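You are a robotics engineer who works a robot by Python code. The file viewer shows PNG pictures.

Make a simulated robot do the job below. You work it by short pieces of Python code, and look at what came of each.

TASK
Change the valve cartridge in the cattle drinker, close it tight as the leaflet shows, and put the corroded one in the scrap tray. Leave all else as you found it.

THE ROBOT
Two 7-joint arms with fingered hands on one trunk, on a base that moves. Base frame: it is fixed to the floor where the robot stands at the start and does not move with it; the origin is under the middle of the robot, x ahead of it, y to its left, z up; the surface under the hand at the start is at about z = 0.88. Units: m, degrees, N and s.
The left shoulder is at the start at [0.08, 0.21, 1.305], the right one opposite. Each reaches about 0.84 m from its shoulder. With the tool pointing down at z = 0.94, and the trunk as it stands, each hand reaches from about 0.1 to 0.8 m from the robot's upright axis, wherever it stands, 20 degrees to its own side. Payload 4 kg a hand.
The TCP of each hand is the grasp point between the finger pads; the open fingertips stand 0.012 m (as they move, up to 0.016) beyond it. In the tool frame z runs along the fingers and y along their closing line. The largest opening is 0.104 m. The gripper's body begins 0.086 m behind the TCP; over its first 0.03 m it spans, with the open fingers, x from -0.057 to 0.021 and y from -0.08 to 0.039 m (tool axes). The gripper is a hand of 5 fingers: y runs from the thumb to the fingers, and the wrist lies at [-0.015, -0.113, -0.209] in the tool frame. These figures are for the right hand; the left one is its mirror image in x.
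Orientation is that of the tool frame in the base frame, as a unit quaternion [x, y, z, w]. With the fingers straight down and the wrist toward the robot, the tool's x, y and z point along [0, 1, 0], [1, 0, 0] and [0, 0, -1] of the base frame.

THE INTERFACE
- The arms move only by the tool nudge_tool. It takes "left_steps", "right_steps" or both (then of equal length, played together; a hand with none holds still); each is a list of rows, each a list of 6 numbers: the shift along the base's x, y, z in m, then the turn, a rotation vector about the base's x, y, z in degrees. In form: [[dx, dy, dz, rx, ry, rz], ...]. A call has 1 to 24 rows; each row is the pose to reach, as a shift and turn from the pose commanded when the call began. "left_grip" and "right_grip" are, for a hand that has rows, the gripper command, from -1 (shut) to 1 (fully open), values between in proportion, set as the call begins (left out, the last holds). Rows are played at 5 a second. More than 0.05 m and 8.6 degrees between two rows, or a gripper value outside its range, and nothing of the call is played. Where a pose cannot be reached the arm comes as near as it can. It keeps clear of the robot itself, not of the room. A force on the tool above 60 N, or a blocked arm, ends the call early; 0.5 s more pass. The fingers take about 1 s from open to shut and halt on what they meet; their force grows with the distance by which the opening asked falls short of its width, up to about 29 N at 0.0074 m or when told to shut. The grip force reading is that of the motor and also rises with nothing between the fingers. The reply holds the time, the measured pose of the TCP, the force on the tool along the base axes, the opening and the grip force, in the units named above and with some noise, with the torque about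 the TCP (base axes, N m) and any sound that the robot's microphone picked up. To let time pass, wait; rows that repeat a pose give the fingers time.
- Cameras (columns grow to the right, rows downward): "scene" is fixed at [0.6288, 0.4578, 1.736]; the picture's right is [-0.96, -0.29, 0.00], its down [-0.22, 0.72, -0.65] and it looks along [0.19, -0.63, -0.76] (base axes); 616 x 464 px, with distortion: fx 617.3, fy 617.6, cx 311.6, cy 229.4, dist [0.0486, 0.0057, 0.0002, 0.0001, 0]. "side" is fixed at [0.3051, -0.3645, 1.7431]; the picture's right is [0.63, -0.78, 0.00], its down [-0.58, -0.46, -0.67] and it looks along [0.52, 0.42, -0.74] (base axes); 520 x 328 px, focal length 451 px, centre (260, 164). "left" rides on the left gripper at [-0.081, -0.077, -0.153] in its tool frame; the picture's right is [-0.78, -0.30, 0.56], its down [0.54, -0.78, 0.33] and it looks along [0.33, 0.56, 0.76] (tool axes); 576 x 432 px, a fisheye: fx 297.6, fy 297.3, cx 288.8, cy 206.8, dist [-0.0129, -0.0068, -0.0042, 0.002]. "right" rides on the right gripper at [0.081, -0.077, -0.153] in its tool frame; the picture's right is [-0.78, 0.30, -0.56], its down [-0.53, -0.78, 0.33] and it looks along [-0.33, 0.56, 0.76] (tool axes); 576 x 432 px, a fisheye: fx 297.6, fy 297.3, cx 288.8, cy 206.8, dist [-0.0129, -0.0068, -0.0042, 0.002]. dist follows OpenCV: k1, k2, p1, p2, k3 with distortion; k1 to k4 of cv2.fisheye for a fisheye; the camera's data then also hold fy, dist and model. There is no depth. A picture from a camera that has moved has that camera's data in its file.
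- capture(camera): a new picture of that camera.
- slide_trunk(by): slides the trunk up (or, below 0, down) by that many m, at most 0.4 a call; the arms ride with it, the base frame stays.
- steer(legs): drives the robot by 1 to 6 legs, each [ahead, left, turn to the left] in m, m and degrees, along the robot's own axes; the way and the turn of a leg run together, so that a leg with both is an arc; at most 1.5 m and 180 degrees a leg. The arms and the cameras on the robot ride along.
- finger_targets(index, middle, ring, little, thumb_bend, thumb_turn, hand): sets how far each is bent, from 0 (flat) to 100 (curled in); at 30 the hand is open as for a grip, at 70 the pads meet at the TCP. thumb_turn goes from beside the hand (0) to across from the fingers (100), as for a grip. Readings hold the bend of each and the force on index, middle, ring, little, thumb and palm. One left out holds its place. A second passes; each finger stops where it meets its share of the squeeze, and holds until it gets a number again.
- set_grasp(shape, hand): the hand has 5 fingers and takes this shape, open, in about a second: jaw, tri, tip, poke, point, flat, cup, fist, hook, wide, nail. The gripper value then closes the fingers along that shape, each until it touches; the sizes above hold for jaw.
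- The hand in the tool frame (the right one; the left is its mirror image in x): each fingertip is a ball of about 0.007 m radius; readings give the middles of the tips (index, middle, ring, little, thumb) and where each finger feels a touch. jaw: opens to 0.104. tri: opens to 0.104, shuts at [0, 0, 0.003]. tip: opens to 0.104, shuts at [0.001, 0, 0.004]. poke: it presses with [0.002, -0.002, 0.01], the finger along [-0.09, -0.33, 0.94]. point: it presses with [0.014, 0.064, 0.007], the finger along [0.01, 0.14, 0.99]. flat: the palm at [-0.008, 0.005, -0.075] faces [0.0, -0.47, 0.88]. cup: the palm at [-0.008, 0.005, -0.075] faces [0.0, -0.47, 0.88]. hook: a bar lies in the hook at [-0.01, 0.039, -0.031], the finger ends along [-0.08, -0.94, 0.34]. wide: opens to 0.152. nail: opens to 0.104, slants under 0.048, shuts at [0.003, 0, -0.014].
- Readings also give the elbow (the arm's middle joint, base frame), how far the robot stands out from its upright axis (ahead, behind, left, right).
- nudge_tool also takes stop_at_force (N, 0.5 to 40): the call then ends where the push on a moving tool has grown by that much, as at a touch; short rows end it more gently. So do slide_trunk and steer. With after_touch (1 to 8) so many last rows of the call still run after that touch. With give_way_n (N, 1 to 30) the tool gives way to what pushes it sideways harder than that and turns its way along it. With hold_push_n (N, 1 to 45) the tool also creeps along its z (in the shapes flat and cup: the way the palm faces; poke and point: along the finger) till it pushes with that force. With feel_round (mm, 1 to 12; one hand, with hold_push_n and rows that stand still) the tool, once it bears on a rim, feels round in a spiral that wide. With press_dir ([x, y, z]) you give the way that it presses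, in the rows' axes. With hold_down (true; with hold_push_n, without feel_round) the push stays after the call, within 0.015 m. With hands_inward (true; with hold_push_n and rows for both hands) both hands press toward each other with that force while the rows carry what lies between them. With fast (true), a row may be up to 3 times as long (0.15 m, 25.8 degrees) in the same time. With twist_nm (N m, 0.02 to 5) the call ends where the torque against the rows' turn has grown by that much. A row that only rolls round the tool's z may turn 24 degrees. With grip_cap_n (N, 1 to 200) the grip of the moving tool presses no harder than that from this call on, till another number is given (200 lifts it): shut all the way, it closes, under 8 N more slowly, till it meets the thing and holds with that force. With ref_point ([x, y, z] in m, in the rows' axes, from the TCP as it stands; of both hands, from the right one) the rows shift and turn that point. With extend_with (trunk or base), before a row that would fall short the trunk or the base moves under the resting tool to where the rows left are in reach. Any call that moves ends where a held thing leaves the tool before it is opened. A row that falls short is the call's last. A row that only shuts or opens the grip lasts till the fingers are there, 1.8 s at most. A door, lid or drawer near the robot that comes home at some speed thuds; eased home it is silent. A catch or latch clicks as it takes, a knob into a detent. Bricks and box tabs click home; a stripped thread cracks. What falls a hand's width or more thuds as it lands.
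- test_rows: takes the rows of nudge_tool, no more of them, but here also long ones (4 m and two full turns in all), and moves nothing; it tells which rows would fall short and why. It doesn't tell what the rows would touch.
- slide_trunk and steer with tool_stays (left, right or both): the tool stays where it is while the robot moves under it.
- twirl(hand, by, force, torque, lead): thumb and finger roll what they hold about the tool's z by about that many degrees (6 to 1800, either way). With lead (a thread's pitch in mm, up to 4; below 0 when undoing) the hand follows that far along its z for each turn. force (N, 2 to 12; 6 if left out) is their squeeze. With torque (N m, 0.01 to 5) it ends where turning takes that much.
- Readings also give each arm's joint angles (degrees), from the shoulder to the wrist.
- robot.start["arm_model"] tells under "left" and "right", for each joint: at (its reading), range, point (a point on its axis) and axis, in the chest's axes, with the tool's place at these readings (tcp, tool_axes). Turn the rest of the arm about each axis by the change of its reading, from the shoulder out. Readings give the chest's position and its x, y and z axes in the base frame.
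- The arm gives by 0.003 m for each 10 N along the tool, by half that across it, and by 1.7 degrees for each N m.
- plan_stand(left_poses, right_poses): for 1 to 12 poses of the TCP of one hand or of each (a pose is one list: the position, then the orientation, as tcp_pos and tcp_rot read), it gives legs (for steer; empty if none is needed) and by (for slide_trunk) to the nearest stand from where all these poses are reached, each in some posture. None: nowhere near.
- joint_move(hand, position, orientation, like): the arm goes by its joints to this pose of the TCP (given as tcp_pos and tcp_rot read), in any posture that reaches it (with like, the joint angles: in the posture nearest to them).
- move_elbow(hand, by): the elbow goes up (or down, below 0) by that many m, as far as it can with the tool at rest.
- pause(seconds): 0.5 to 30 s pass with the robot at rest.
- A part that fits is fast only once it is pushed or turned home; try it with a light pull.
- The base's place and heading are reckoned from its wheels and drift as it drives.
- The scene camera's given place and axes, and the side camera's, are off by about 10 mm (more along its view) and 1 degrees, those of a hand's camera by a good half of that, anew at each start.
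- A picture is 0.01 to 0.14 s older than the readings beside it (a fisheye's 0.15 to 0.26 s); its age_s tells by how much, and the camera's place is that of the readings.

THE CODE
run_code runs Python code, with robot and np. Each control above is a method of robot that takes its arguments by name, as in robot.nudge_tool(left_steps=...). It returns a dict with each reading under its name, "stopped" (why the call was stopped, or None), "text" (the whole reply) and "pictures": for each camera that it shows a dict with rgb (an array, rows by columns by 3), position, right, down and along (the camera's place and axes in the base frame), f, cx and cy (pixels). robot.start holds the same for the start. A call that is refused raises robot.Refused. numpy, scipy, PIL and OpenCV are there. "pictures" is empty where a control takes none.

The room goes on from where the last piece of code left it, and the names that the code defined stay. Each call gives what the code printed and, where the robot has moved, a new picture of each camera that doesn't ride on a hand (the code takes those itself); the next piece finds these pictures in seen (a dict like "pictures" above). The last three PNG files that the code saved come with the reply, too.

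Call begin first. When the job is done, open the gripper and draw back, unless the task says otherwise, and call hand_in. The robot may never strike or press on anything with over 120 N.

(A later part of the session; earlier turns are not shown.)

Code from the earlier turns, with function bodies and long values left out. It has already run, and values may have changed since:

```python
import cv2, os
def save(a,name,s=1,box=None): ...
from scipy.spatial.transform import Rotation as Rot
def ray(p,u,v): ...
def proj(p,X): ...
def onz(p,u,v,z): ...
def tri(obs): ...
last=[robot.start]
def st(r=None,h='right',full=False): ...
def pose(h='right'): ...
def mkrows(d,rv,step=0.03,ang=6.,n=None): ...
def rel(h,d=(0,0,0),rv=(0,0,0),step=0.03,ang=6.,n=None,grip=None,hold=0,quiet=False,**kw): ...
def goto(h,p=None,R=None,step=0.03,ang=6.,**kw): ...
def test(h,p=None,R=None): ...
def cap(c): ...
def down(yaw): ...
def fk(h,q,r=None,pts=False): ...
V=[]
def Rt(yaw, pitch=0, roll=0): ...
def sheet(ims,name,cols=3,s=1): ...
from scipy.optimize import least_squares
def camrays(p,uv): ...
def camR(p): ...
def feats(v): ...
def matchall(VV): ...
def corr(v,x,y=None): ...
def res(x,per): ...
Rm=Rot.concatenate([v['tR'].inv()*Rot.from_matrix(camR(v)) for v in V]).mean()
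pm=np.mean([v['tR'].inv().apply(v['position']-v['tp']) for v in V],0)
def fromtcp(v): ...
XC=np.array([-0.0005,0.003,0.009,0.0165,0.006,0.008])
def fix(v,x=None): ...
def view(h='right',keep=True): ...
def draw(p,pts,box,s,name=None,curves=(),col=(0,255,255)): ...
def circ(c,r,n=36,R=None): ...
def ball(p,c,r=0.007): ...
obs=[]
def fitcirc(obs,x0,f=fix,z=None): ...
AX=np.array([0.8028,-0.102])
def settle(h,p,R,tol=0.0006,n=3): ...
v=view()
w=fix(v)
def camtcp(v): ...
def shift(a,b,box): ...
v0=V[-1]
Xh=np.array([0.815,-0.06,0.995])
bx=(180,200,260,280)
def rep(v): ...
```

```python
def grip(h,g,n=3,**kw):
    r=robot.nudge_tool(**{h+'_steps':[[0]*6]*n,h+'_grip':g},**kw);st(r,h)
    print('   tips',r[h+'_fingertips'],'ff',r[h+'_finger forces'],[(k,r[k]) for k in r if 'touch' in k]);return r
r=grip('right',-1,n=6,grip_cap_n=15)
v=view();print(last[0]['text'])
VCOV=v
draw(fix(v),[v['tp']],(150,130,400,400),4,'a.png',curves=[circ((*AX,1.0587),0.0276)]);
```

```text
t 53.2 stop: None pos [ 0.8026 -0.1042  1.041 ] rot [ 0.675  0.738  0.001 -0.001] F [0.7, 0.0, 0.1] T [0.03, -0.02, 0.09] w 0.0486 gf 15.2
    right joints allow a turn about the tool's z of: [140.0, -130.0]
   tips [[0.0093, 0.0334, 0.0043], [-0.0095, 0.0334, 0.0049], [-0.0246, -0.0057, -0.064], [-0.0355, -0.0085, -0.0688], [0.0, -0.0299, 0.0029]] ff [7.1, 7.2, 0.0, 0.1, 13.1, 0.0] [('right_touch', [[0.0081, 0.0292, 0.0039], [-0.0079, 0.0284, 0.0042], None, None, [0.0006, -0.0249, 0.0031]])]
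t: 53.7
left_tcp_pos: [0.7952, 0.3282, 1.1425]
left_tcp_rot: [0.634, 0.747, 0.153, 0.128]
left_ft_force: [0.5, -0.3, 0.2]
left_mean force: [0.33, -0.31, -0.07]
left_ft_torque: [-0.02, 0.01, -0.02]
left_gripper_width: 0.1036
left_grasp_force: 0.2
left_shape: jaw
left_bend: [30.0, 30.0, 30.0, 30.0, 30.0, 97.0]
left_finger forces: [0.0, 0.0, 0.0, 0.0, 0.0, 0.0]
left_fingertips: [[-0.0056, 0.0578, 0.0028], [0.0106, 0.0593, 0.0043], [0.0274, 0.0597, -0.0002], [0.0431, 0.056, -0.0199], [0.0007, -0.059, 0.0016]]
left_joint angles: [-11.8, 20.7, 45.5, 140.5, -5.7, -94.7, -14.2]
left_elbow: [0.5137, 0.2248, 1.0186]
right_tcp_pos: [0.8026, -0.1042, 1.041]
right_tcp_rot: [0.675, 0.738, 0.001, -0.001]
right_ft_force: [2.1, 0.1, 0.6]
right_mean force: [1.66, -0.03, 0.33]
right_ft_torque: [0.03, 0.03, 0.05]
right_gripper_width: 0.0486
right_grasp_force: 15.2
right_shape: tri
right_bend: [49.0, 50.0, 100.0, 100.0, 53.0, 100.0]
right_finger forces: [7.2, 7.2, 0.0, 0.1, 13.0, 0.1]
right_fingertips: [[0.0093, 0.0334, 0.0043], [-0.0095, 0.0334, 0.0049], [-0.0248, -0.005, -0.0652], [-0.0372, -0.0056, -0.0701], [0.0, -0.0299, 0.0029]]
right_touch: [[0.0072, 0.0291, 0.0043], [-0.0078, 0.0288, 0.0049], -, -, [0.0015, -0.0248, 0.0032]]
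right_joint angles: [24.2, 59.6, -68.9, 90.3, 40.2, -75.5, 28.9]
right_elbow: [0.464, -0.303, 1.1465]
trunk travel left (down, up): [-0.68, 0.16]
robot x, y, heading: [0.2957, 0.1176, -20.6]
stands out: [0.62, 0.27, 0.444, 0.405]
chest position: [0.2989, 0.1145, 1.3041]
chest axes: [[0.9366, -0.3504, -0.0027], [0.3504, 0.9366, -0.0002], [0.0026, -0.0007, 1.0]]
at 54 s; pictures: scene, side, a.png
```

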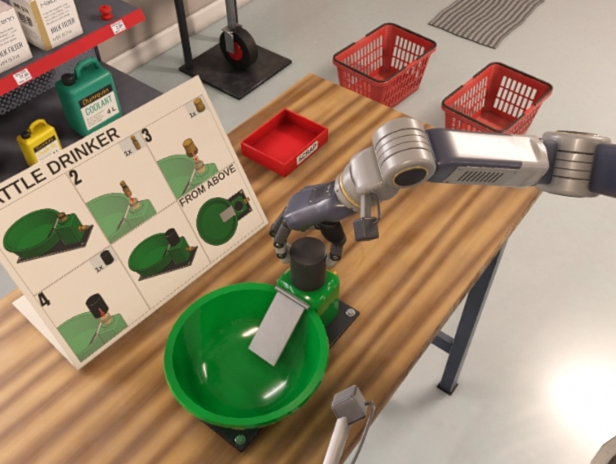

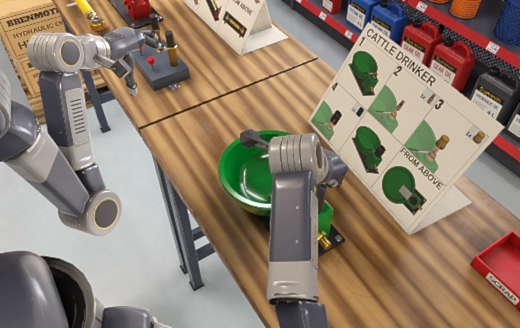

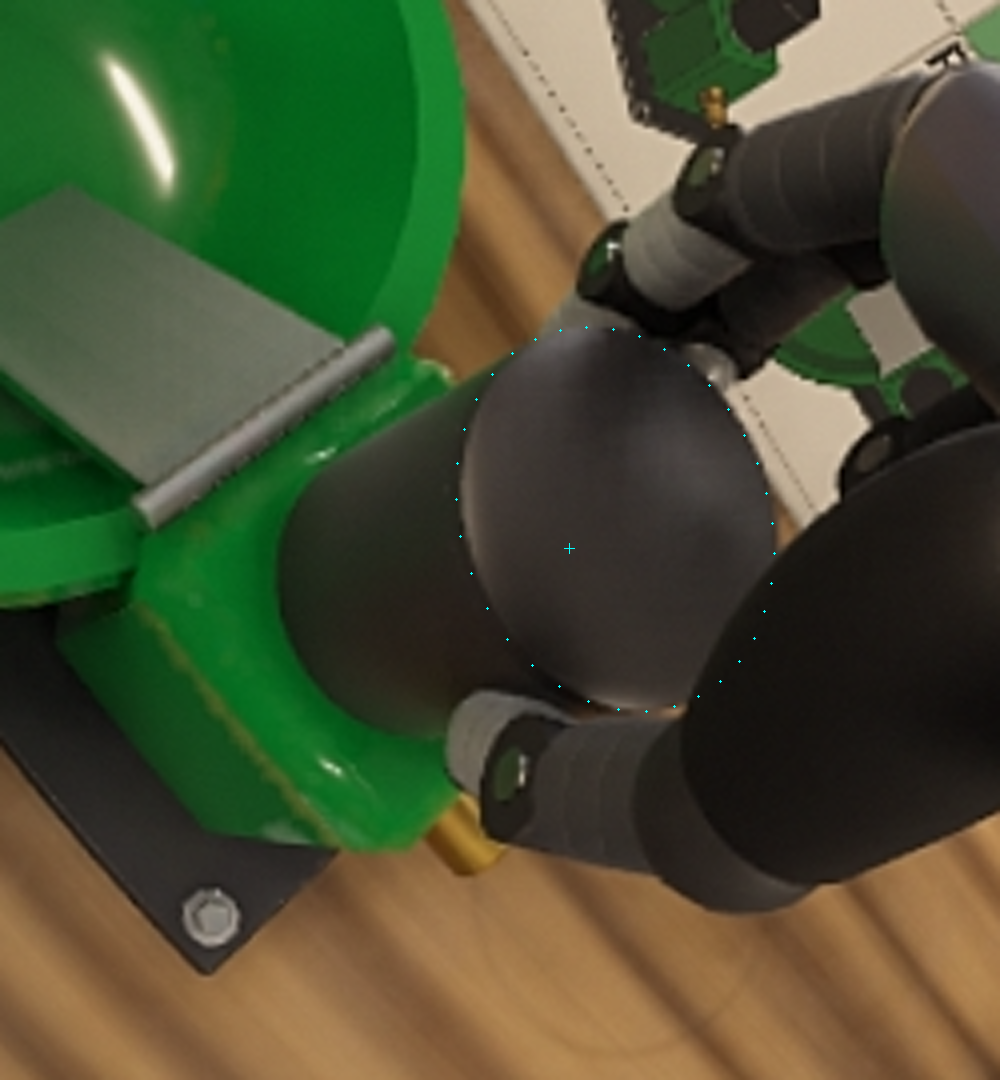

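```python
PCOV=pose()
r=rel('right',(0,0,0.012),step=0.002,stop_at_force=12,hold=2)
print(r['right_touch'],r.get('right_mean force'))
v=view()
draw(fix(v),[v['tp']],(150,130,400,400),4,'a.png',curves=[circ((*AX,1.0587),0.0276)]);
```

```text
t 55.5 stop: None pos [ 0.8025 -0.1029  1.0535] rot [ 0.675  0.737  0.001 -0.001] F [-0.5, -0.2, -0.7] T [0.03, 0.0, 0.01] w 0.0481 gf 15.0
    right joints allow a turn about the tool's z of: [140.0, -130.0] | heard: pop
[[0.0081, 0.0292, 0.0047], [-0.0072, 0.0282, 0.0035], None, None, [0.0003, -0.0261, 0.0025]] [0.26, 0.16, -0.44]
at 56 s; pictures: scene, side, a.png
```

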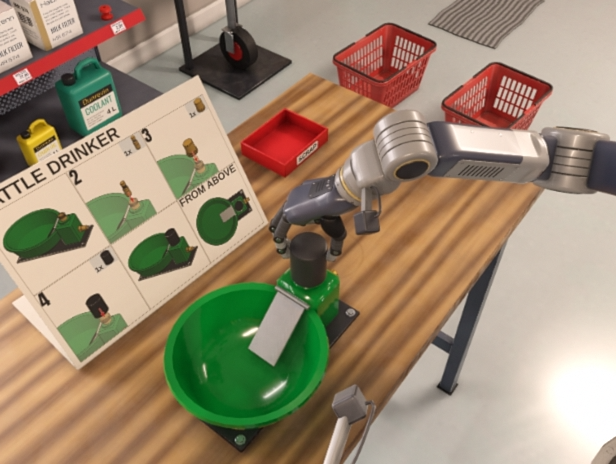

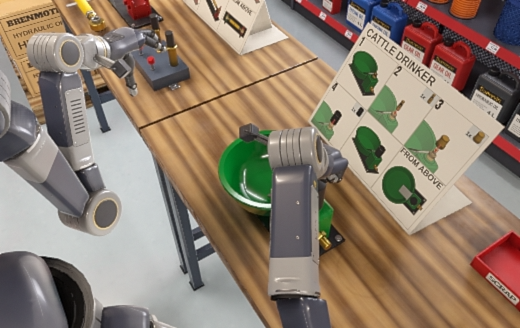

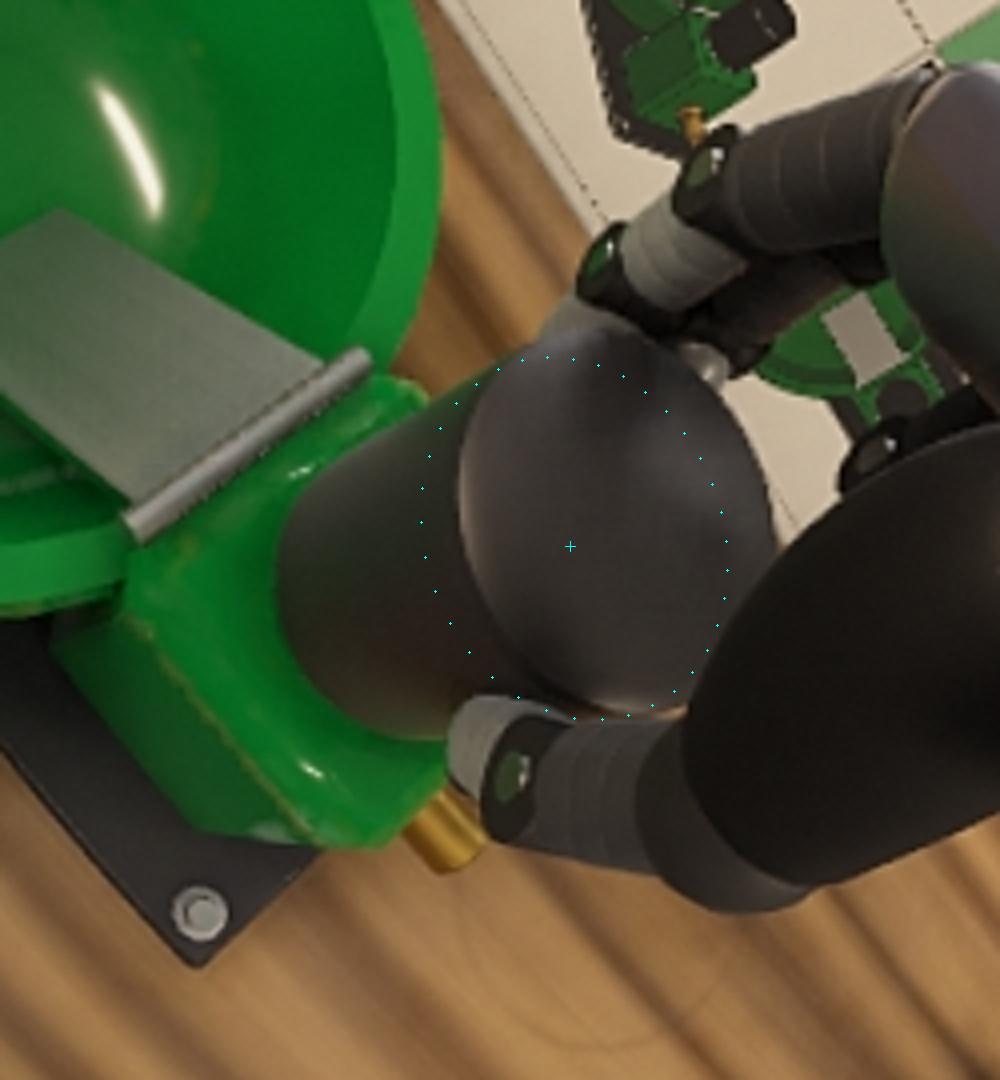

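```python
r=rel('right',(0,0,0.085),step=0.008,stop_at_force=8)
v=view();save(v['rgb'],'a.png',2)
if not r['stopped']:
    r=goto('right',(0.67,-0.27,1.12),down(5))
    print(r['right_joint angles'],r['right_elbow'])
    v=view();save(v['rgb'],'b.png',2)
    test('right',(0.67,-0.27,0.93),down(5))
```

```text
t 60.0 stop: None pos [ 0.8035 -0.1016  1.1385] rot [ 0.675  0.737  0.001 -0.001] F [0.7, 0.5, -0.2] T [-0.01, -0.02, -0.02] w 0.0476 gf 15.1
    right joints allow a turn about the tool's z of: [130.0, -120.0]
t 63.2 stop: None pos [ 0.6678 -0.2684  1.1217] rot [0.676 0.737 0.001 0.003] F [0.7, -0.5, 0.3] T [0.0, 0.01, 0.03] w 0.0471 gf 14.4
    right joints allow a turn about the tool's z of: [160.0, -170.0]
[58.4, 59.7, -57.3, 108.9, 60.9, -90.1, 5.9] [0.3309, -0.3639, 1.1433]
every row is in reach
right fingertips at the last pose, as now bent (base frame): [[0.704, -0.26, 0.924], [0.703, -0.278, 0.924], [0.669, -0.297, 0.994], [0.669, -0.309, 0.999], [0.641, -0.275, 0.925]]
at 64 s; pictures: scene, side, a.png, b.png
```

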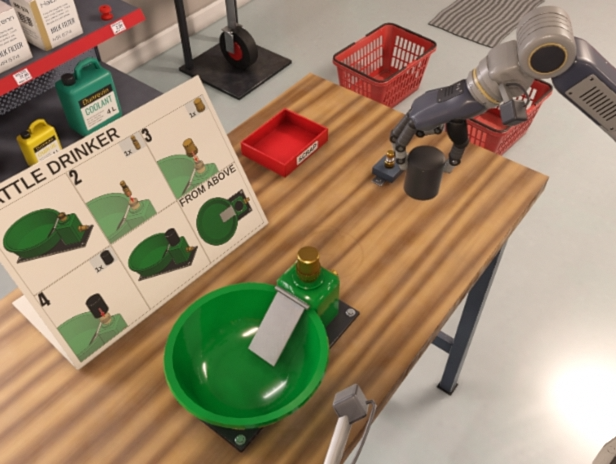

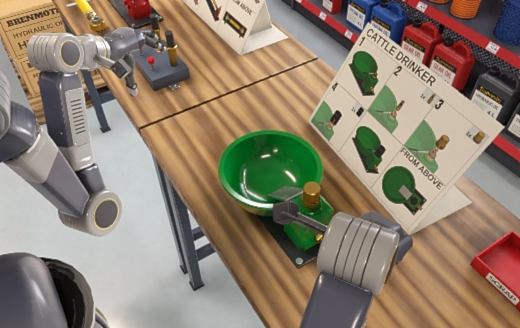

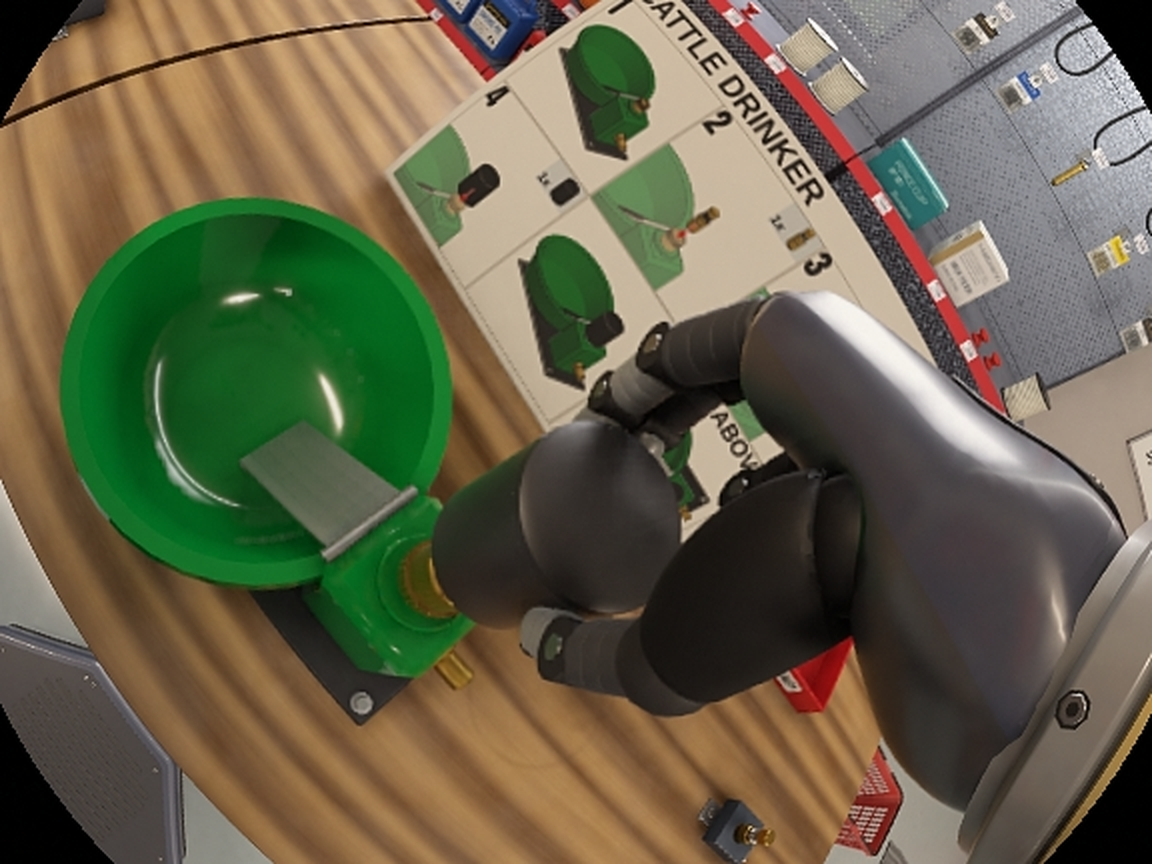

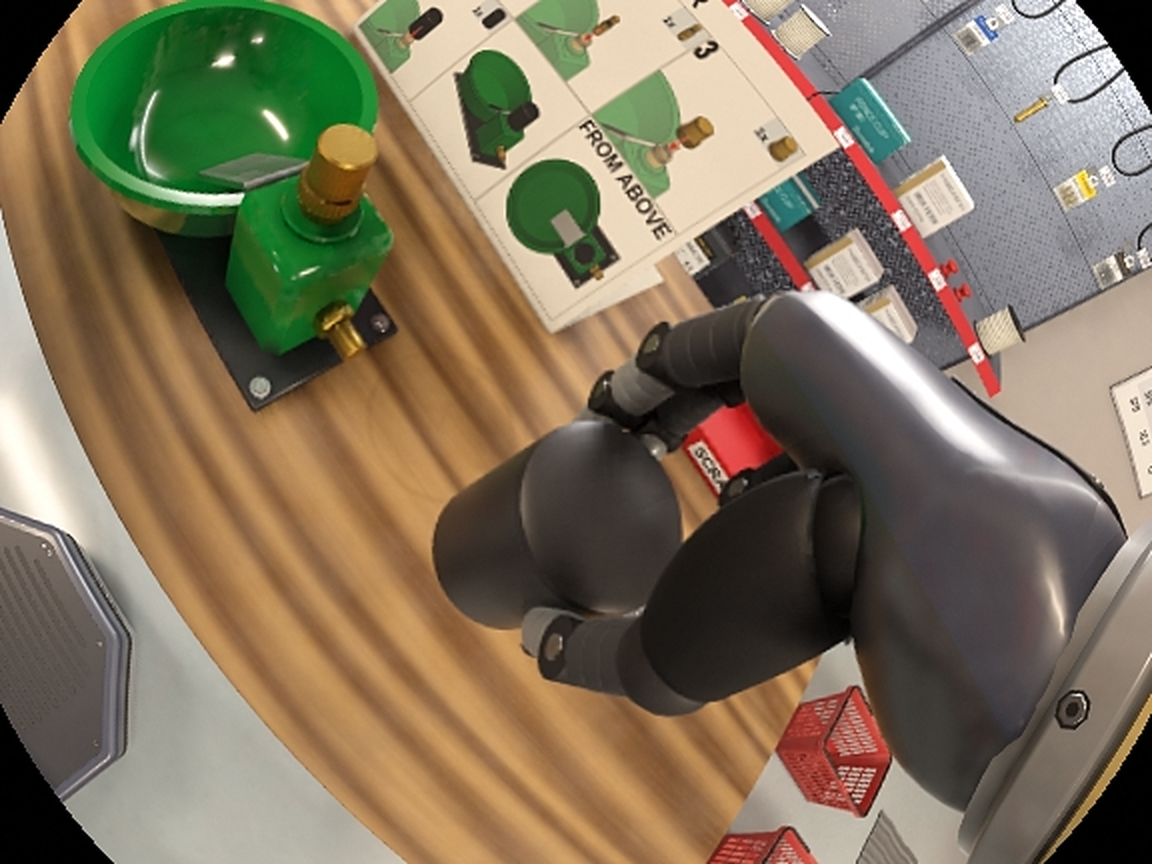

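```python
r=goto('right',(0.67,-0.27,0.96),down(5),step=0.02)
r=rel('right',(0,0,-0.05),step=0.003,stop_at_force=3)
v=view();st();print(last[0]['right_mean force']);save(v['rgb'],'a.png',2)
```

```text
t 66.0 stop: None pos [ 0.6696 -0.2706  0.957 ] rot [0.675 0.738 0.    0.   ] F [0.2, -0.6, -0.1] T [0.02, 0.03, 0.0] w 0.047 gf 15.4
    right joints allow a turn about the tool's z of: [100.0, -170.0]
t 68.8 stop: stopped in row 12 (right hand): the force on the tool changed by as much as was asked; the commanded pose now lies on the row's line, as far along as the tool got pos [ 0.6699 -0.2721  0.9308] rot [0.675 0.738 0.    0.   ] F [-0.2, 1.0, 0.5] T [0.0, -0.02, 0.03] w 0.0471 gf 14.8
    right joints allow a turn about the tool's z of: [100.0, -170.0] | stopped in row 12 (right hand): the force on the tool changed by as much as was asked; the commanded pose now lies on the row's line, as far along as the tool got
t 69.3 stop: None pos [ 0.6699 -0.2721  0.9308] rot [0.675 0.738 0.    0.   ] F [0.3, -0.1, 0.7] T [0.04, -0.04, -0.04] w 0.0471 gf 14.8
[0.07, 0.18, 0.24]
at 69 s; pictures: scene, side, a.png
```

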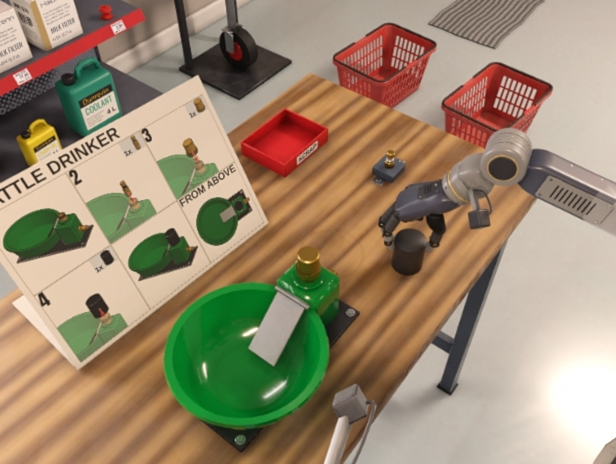

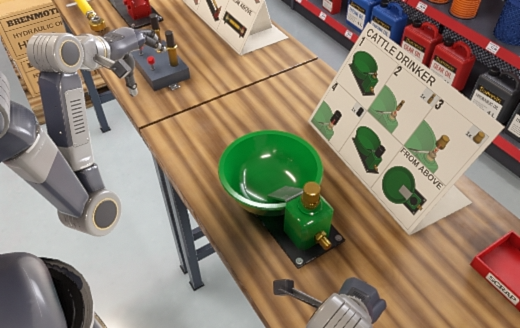

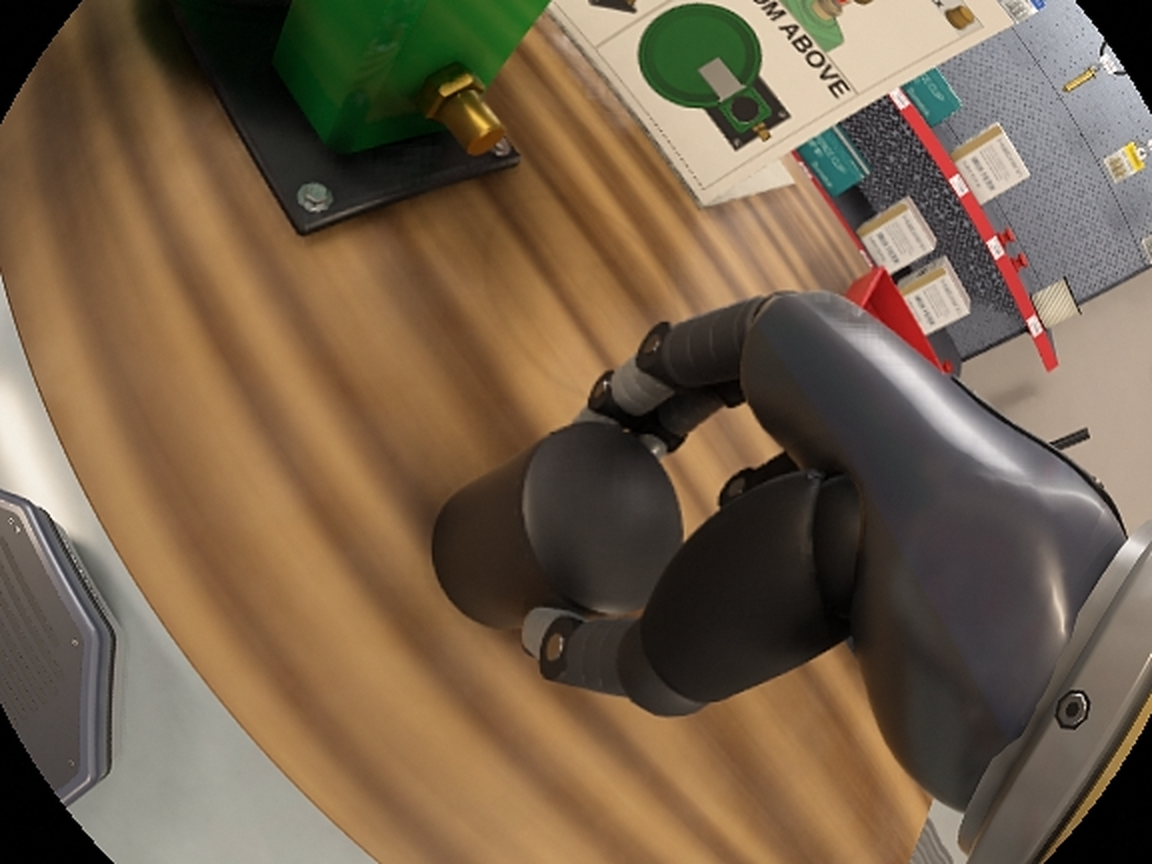

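```python
PCOVT=pose();VCOVT=v
r=grip('right',0.8,n=5)
r=rel('right',(0,0,0.17),step=0.02)
v=view();save(v['rgb'],'a.png',1.5)
r=robot.set_grasp(shape='tip',hand='right');st(r);print(r['right_fingertips'],r['right_bend'])
W=[]
for p,R in [((0.80,-0.15,1.09),Rt(-30,0)),((0.79,-0.11,1.085),Rt(5,10)),((0.80,-0.10,1.085),Rt(50,0))]:
    r=goto('right',p,R,quiet=True); W.append(view()); print(r['right_tcp_pos'],r['right_joint angles'],r['right_elbow'])
def crops(W,X,half=45,s=6,curves=(),pts=(),name='b.png',cols=3,f=None):
    f=f or fix
    ims=[];bs=[]
    for v in W:
        c=np.round(proj(f(v),X)).astype(int);x0=int(np.clip(c[0]-half,0,v['rgb'].shape[1]-2*half));y0=int(np.clip(c[1]-half,0,v['rgb'].shape[0]-2*half))
        b=(x0,y0,x0+2*half,y0+2*half);bs.append(b)
        ims.append(draw(f(v),pts,b,s,curves=curves))
    sheet(ims,name,min(cols,len(ims)));return bs
bs=crops(W,(*AX,1.02),curves=[circ((*AX,1.05),0.017)]);print(bs)
```

```text
t 71.4 stop: None pos [ 0.6699 -0.2721  0.9307] rot [0.675 0.738 0.    0.   ] F [0.0, -0.1, 0.5] T [0.04, -0.02, 0.0] w 0.0944 gf 0.1
    right joints allow a turn about the tool's z of: [100.0, -170.0]
   tips [[0.0091, 0.054, 0.0046], [-0.0071, 0.0537, 0.0044], [-0.0253, -0.0075, -0.0552], [-0.0374, -0.0088, -0.0621], [0.0007, -0.0539, 0.0035]] ff [0.0, 0.0, 0.0, 0.0, 0.0, 0.0] []
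t 73.6 stop: None pos [ 0.6707 -0.2722  1.1011] rot [0.675 0.738 0.    0.   ] F [0.0, -0.1, 0.4] T [0.0, 0.0, -0.01] w 0.0944 gf 0.0
    right joints allow a turn about the tool's z of: [160.0, -170.0]
t 75.0 stop: None pos [ 0.6707 -0.2725  1.1008] rot [0.675 0.738 0.    0.   ] F [0.1, -0.4, -0.1] T [0.0, -0.01, 0.05] w 0.1038 gf 0.0
[[0.0002, 0.0574, 0.0021], [-0.0098, -0.0025, -0.043], [-0.0253, -0.0075, -0.0552], [-0.0374, -0.0088, -0.0621], [0.0002, -0.0589, 0.0018]] [30.0, 90.0, 95.0, 96.0, 30.0, 97.0]
[0.7986, -0.1477, 1.0908] [18.1, 64.8, -62.8, 90.6, 27.7, -98.3, 59.2] [0.4925, -0.2894, 1.1678]
[0.7901, -0.1122, 1.0841] [31.4, 58.2, -69.4, 101.9, 35.6, -73.0, 31.5] [0.4363, -0.3183, 1.1417]
[0.8013, -0.0993, 1.0836] [24.0, 69.3, -63.4, 75.5, 79.5, -75.8, -28.3] [0.4807, -0.3149, 1.189]
[(139, 231, 229, 321), (192, 229, 282, 319), (200, 236, 290, 326)]
at 83 s; pictures: scene, side, a.png, b.png
```

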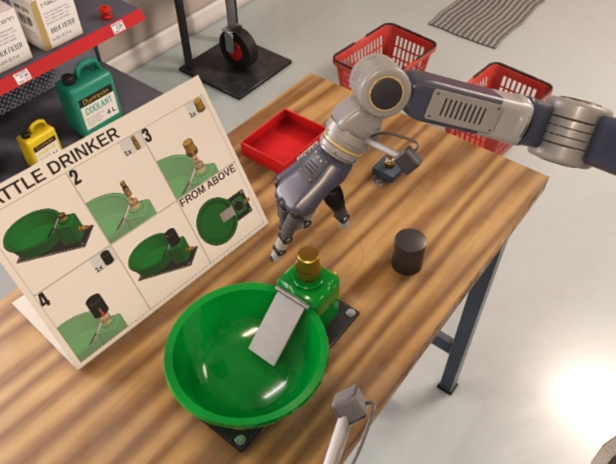

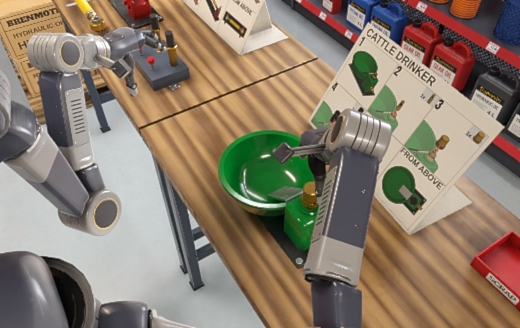

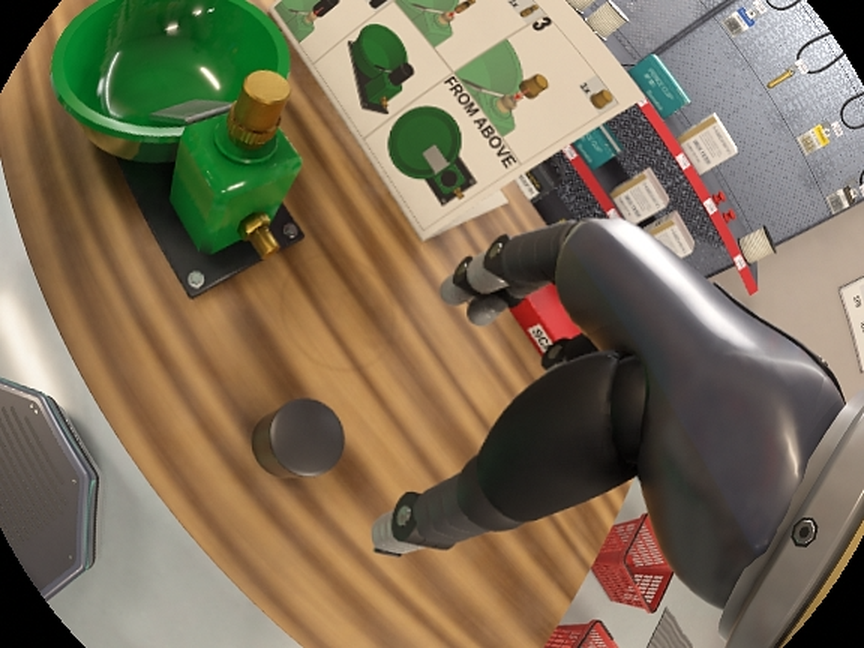

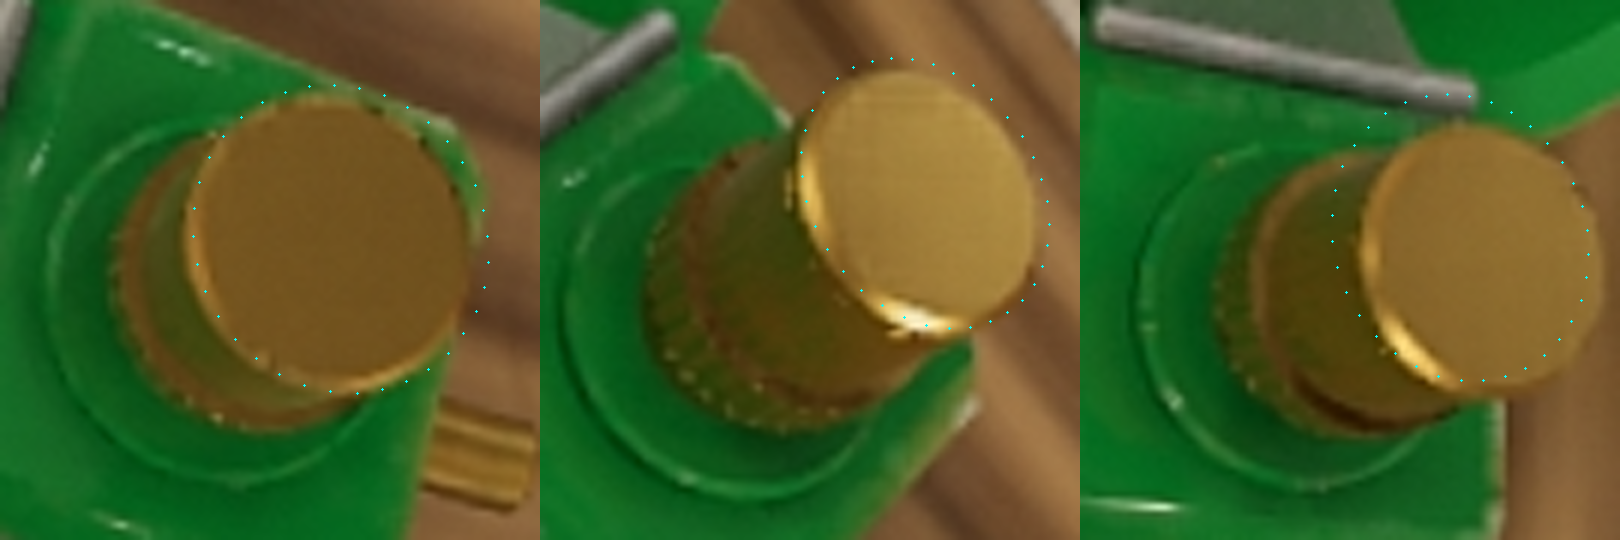

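```python
def avgpose(v):
    a=fromtcp(v);w=dict(v);w['position']=(a['position']+v['position'])/2
    R=Rot.concatenate([Rot.from_matrix(camR(a)),Rot.from_matrix(camR(v))]).mean().as_matrix();w['right'],w['down'],w['along']=R.T;return w
mask=np.zeros((432,576),np.uint8);cv2.circle(mask,(289,207),310,255,-1)
cv2.fillPoly(mask,[np.array([(292,180),(380,138),(430,140),(576,250),(576,432),(470,432),(420,325),(255,390),(238,355),(255,320),(210,290),(215,245),(285,205)])],0)
print(len(V))
for i,v in enumerate(V):
    d=Rot.from_matrix(camR(v))*Rot.from_matrix(camR(fromtcp(v))).inv()
    print(i,v['tp'],(camtcp(v)-v['tp'])*1000,np.degrees(d.as_rotvec()))
    feats(v)
VV=[avgpose(v) for v in V]
M0=matchall(VV)
rng=np.random.default_rng(0)
M=[]
for i,j,a,b in M0:
    if len(a)<12: continue
    k=rng.permutation(len(a))[:80];M.append((i,j,a[k],b[k]))
print(len(M),sum(len(m[2]) for m in M))
def res(x,per):
    C=[corr(v,x,x[6+6*i:12+6*i] if per else None) for i,v in enumerate(VV)]
    out=[]
    for i,j,a,b in M:
        da=a@C[i][1].T;db=b@C[j][1].T;t=C[j][0]-C[i][0];t/=np.linalg.norm(t)
        na=np.cross(t,da);nb=np.cross(t,db)
        e=np.einsum('ij,ij->i',na,db)/np.sqrt((na**2).sum(1)+(nb**2).sum(1))*297/0.3
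        out.append(np.sign(e)*np.sqrt(np.log1p(e*e/2)*2)*0.6)
    out.append(x[:3]/0.006);out.append(x[3:6]/0.01)
    if per: out.append((x[6:].reshape(-1,6)/np.array([6e-4]*3+[2e-3]*3)).ravel())
    return np.concatenate(out)
import time;t0=time.time()
x0=np.r_[XC,np.zeros(6*len(VV))]
s=least_squares(res,x0,args=(True,),x_scale=0.001,max_nfev=25)
print(time.time()-t0,np.median(np.abs(s.fun))*.5,s.x[:6],np.sqrt(np.diag(np.linalg.inv(s.jac.T@s.jac)))[:6])
print(s.x[6:].reshape(-1,6)*1000)
```

```text
18
0 [ 0.7987 -0.2702  1.138 ] [ 0.7014 -0.3633  0.9108] [ 0.0332 -0.1069  0.0631]
1 [ 0.8025 -0.1701  1.1301] [-0.6611 -0.3841  0.5332] [-0.0719  0.0823 -0.1075]
2 [ 0.8001 -0.0992  1.1208] [-0.876   0.7691 -0.0601] [ 0.0807 -0.0137 -0.0965]
3 [ 0.798  -0.1015  1.1201] [ 1.9186  1.5571 -0.119 ] [-0.0159 -0.034  -0.1243]
4 [ 0.743  -0.1182  1.1294] [-0.2884  1.377   0.2591] [0.007  0.0758 0.0399]
5 [ 0.7386 -0.1394  1.131 ] [-0.6993  0.3028 -0.579 ] [-0.0058  0.0362  0.037 ]
6 [ 0.7609 -0.1405  1.1302] [-1.9645 -0.0348 -1.0959] [-0.073   0.0214  0.2005]
7 [ 0.8016 -0.1036  1.1012] [ 1.6589  2.5473 -0.738 ] [ 0.0436  0.0171 -0.0329]
8 [ 0.803  -0.0993  1.039 ] [ 0.2007 -0.3348  0.8564] [-0.0858  0.0043  0.035 ]
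9 [ 0.8026 -0.1042  1.041 ] [0.566  1.3918 0.0339] [-0.1145 -0.0231  0.0286]
10 [ 0.8024 -0.1029  1.0534] [ 0.2477  1.4294 -0.0633] [-0.1575  0.0134 -0.0638]
11 [ 0.8035 -0.1018  1.1385] [-0.1735  0.6912 -0.6481] [-0.0829  0.0049 -0.0208]
12 [ 0.6677 -0.2684  1.1217] [ 2.0382 -0.0804  0.5882] [-0.096   0.0787  0.1265]
13 [ 0.6699 -0.2721  0.9308] [ 1.4398 -0.452   0.3802] [ 0.012   0.0524 -0.0052]
14 [ 0.6707 -0.2726  1.1008] [0.151  0.722  0.1856] [-0.1766  0.1492  0.0479]
15 [ 0.7987 -0.1476  1.0907] [-0.397  -0.4867  0.0567] [-0.1464 -0.0839  0.1511]
16 [ 0.7899 -0.1118  1.0845] [-0.1653  1.0537 -0.6445] [-0.0448 -0.0551  0.0546]
17 [ 0.8021 -0.1006  1.0829] [ 0.8073 -0.7123  0.2918] [-0.1837  0.0158 -0.0879]
149 10236
96.9098572731018 0.13796294433943496 [-0.0005  0.0009  0.0114  0.0143  0.0052  0.0056] [0.0009 0.0007 0.0012 0.0014 0.0013 0.0015]
[[ 0.661  -0.1875  0.4391  1.2657  0.4155 -0.1739]
 [-0.9715  0.1723  0.5934 -0.3687 -0.6114  0.0439]
 [-0.3521 -0.4234 -0.6778 -0.0413 -2.679  -0.643 ]
 [ 0.561  -0.3121  0.3032  0.4484 -0.5553 -0.1712]
 [-0.0069 -0.2746 -0.9059  0.028  -0.4031 -1.3004]
 [ 0.1091 -0.2494 -0.0557 -0.7954  1.1593  0.1081]
 [-0.0693  0.2677  0.3863 -1.4266 -1.1338  0.4952]
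 [-0.2777  0.4339 -0.2942  0.9041  1.0082 -0.6987]
 [ 0.4741  0.0228 -0.4217 -0.5166  0.7049 -0.5527]
 [ 0.0122  0.3973 -0.3153 -0.0384  0.5404 -0.0735]
 [ 0.0334  0.0104 -0.3247  0.2516 -0.7034  0.4907]
 [-0.2487 -0.7399  0.034  -0.383   0.5651 -0.1411]
 [ 0.3035 -0.4688  0.0307  0.1369  1.4242  0.261 ]
 [-0.1839  0.5719 -0.2694 -0.3186  0.1705  0.5786]
 [-0.1589  0.5124  0.4118  0.9097  0.7247  0.2992]
 [-0.0982 -0.1474  0.5653 -0.6214 -1.3803  0.7673]
 [ 1.1806 -0.2052 -0.2186  0.029   1.4479 -0.7669]
 [-0.9677  0.6197  0.72    0.2628 -0.4583  1.5676]]
at 83 s; pictures: none, as the robot has not moved
```

```python
XB=s.x.copy();XC=XB[:6].copy()
for i,v in enumerate(V):
    o,R=corr(VV[i],XC,XB[6+6*i:12+6*i]);w=dict(v);w['position']=o;w['right'],w['down'],w['along']=R.T;v['ba']=w
_fix0=fix
def fix0(v):
    o,R=corr(avgpose(v),XC);w=dict(v);w['position']=o;w['right'],w['down'],w['along']=R.T;return w
def fix(v): return v['ba'] if 'ba' in v else fix0(v)
def toolcam(v):
    # the picture as a camera in the tool frame
    w=dict(v);R=Rm.as_matrix();w['position']=pm.copy();w['right'],w['down'],w['along']=R.T;w['tp']=np.zeros(3)
    o,R=corr(w,XC);w['position']=o;w['right'],w['down'],w['along']=R.T;return w
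print(fitcirc(obs,[0.8,-0.1,1.05,0.027],fix))
def unsheet(q,b,s,off=(0,0)): return (np.array(q)-off+0.5)/s-0.5+np.array(b[:2])
o2=[(VCOV,[unsheet(q,(150,130),4) for q in [(590,325),(463,480),(560,682),(640,710),(775,530),(700,378)]])]
print('cover in tool',fitcirc(o2,[0,0,-0.0177,0.027],toolcam,z=-0.0177))
rim2=[[(325,97),(470,245),(335,394),(186,235)],[(905,70),(1036,215),(935,332),(800,185)],[(1470,125),(1604,270),(1490,397),(1362,255)]]
o3=[(v,[unsheet(q,b,6,(540*i,0)) for q in rim2[i]]) for i,(v,b) in enumerate(zip(W,bs))]
x,e=fitcirc(o3,[0.8,-0.1,1.05,0.017],fix);print(x,e)
c=x[:2]
crops(W+[V[12],V[14]],(*c,1.02),curves=[circ((*c,x[2]),x[3]),circ((*c,1.004),0.0185),circ((*c,0.994),0.025)]);
v=W[0];t=toolcam(v);draw(t,v['tips'],(230,150,390,400),4,'a.png',curves=[ball(t,q) for q in v['tips'][[0,4]]]);
```

```text
(array([ 0.8048, -0.102 ,  1.058 ,  0.0275]), array([-0.4,  0.5,  1. , -0.5,  0.5, -0.7,  0.5,  0.3,  0.2, -0.1,  0. ,
       -0. , -0. ,  1. , -0.5, -1.2, -0.4,  0. ,  0. , -0.3, -0.1, -0.1,
       -0.4,  0. , -0.3, -0.2,  1.1,  0.1]))
cover in tool (array([ 0.0014,  0.0019, -0.0056,  0.0271]), array([ 0.5, -0.2, -0.1,  0.1,  0.1, -0.5]))
[ 0.8047 -0.1018  1.0497  0.0162] [-0.2 -0.4  0.4  0.4  0.4 -0.1 -0.  -0.1 -0.5  0.2  0.3 -0.3]
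at 83 s; pictures: b.png, a.png
```

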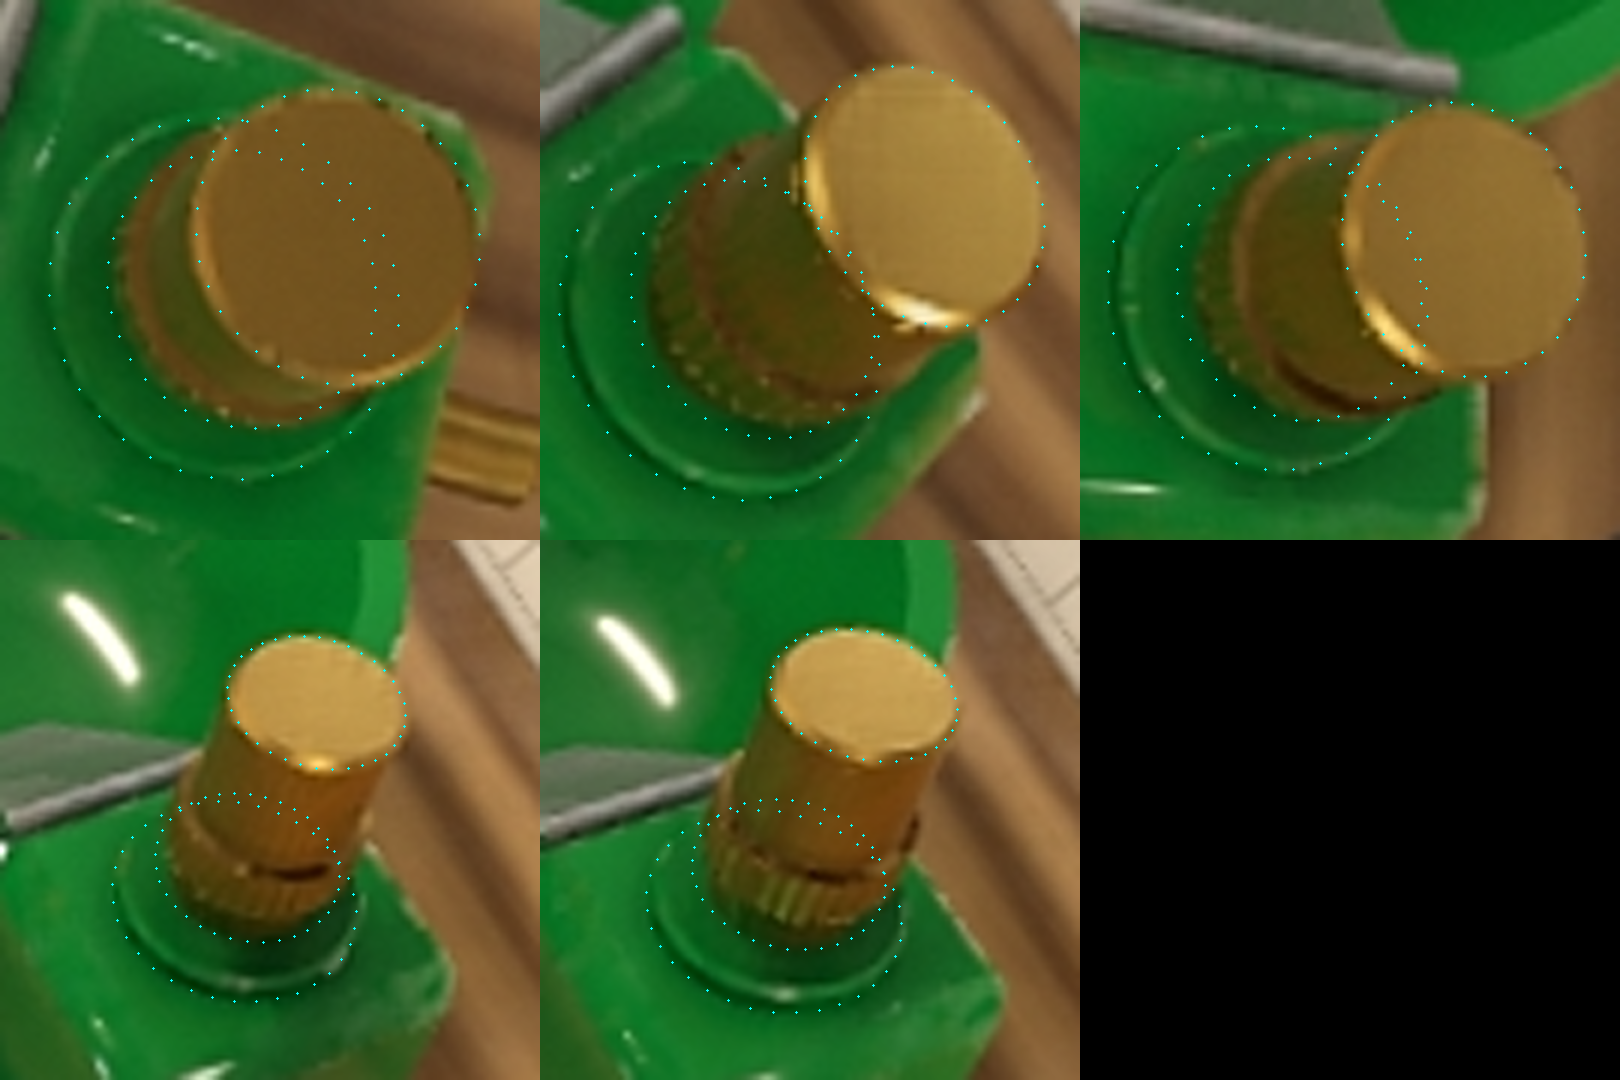

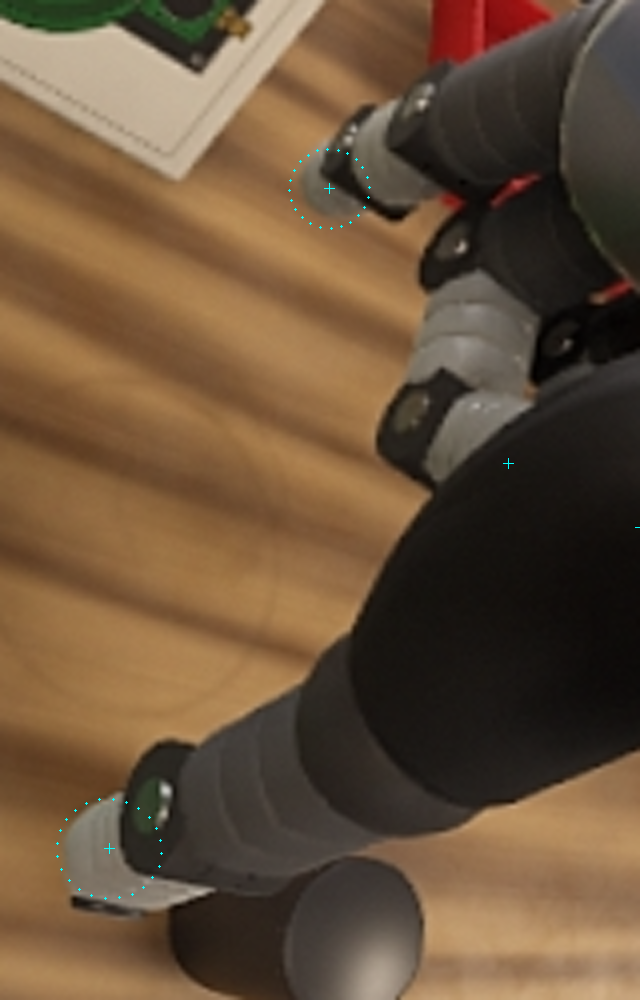

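```python
AX=np.array([0.8047,-0.1020])
r=robot.set_grasp(shape='tri',hand='right');last[0]=r
goto('right',(*AX,1.085),down(-35),quiet=True,grip=0.3)
r=goto('right',(*AX,1.036),down(-35),step=0.01,stop_at_force=5)
print(r['right_joint angles'])
def capfit(v,z=1.0497,**k):
    pass
v=view();print(v['tp'],camtcp(v))
draw(fix(v),[v['tp']],(180,170,360,350),6,'a.png',curves=[circ((*AX,1.0497),0.0162)]);
```

```text
t 89.6 stop: None pos [ 0.8049 -0.1031  1.037 ] rot [ 0.887  0.462  0.001 -0.004] F [0.0, -0.2, -0.1] T [-0.01, 0.01, -0.01] w 0.0685 gf 0.1
    right joints allow a turn about the tool's z of: [100.0, -160.0]
[12.8, 64.9, -73.8, 85.8, 26.6, -94.6, 75.3]
[ 0.805  -0.103   1.0371] [ 0.8051 -0.1033  1.0367]
at 90 s; pictures: scene, side, a.png
```

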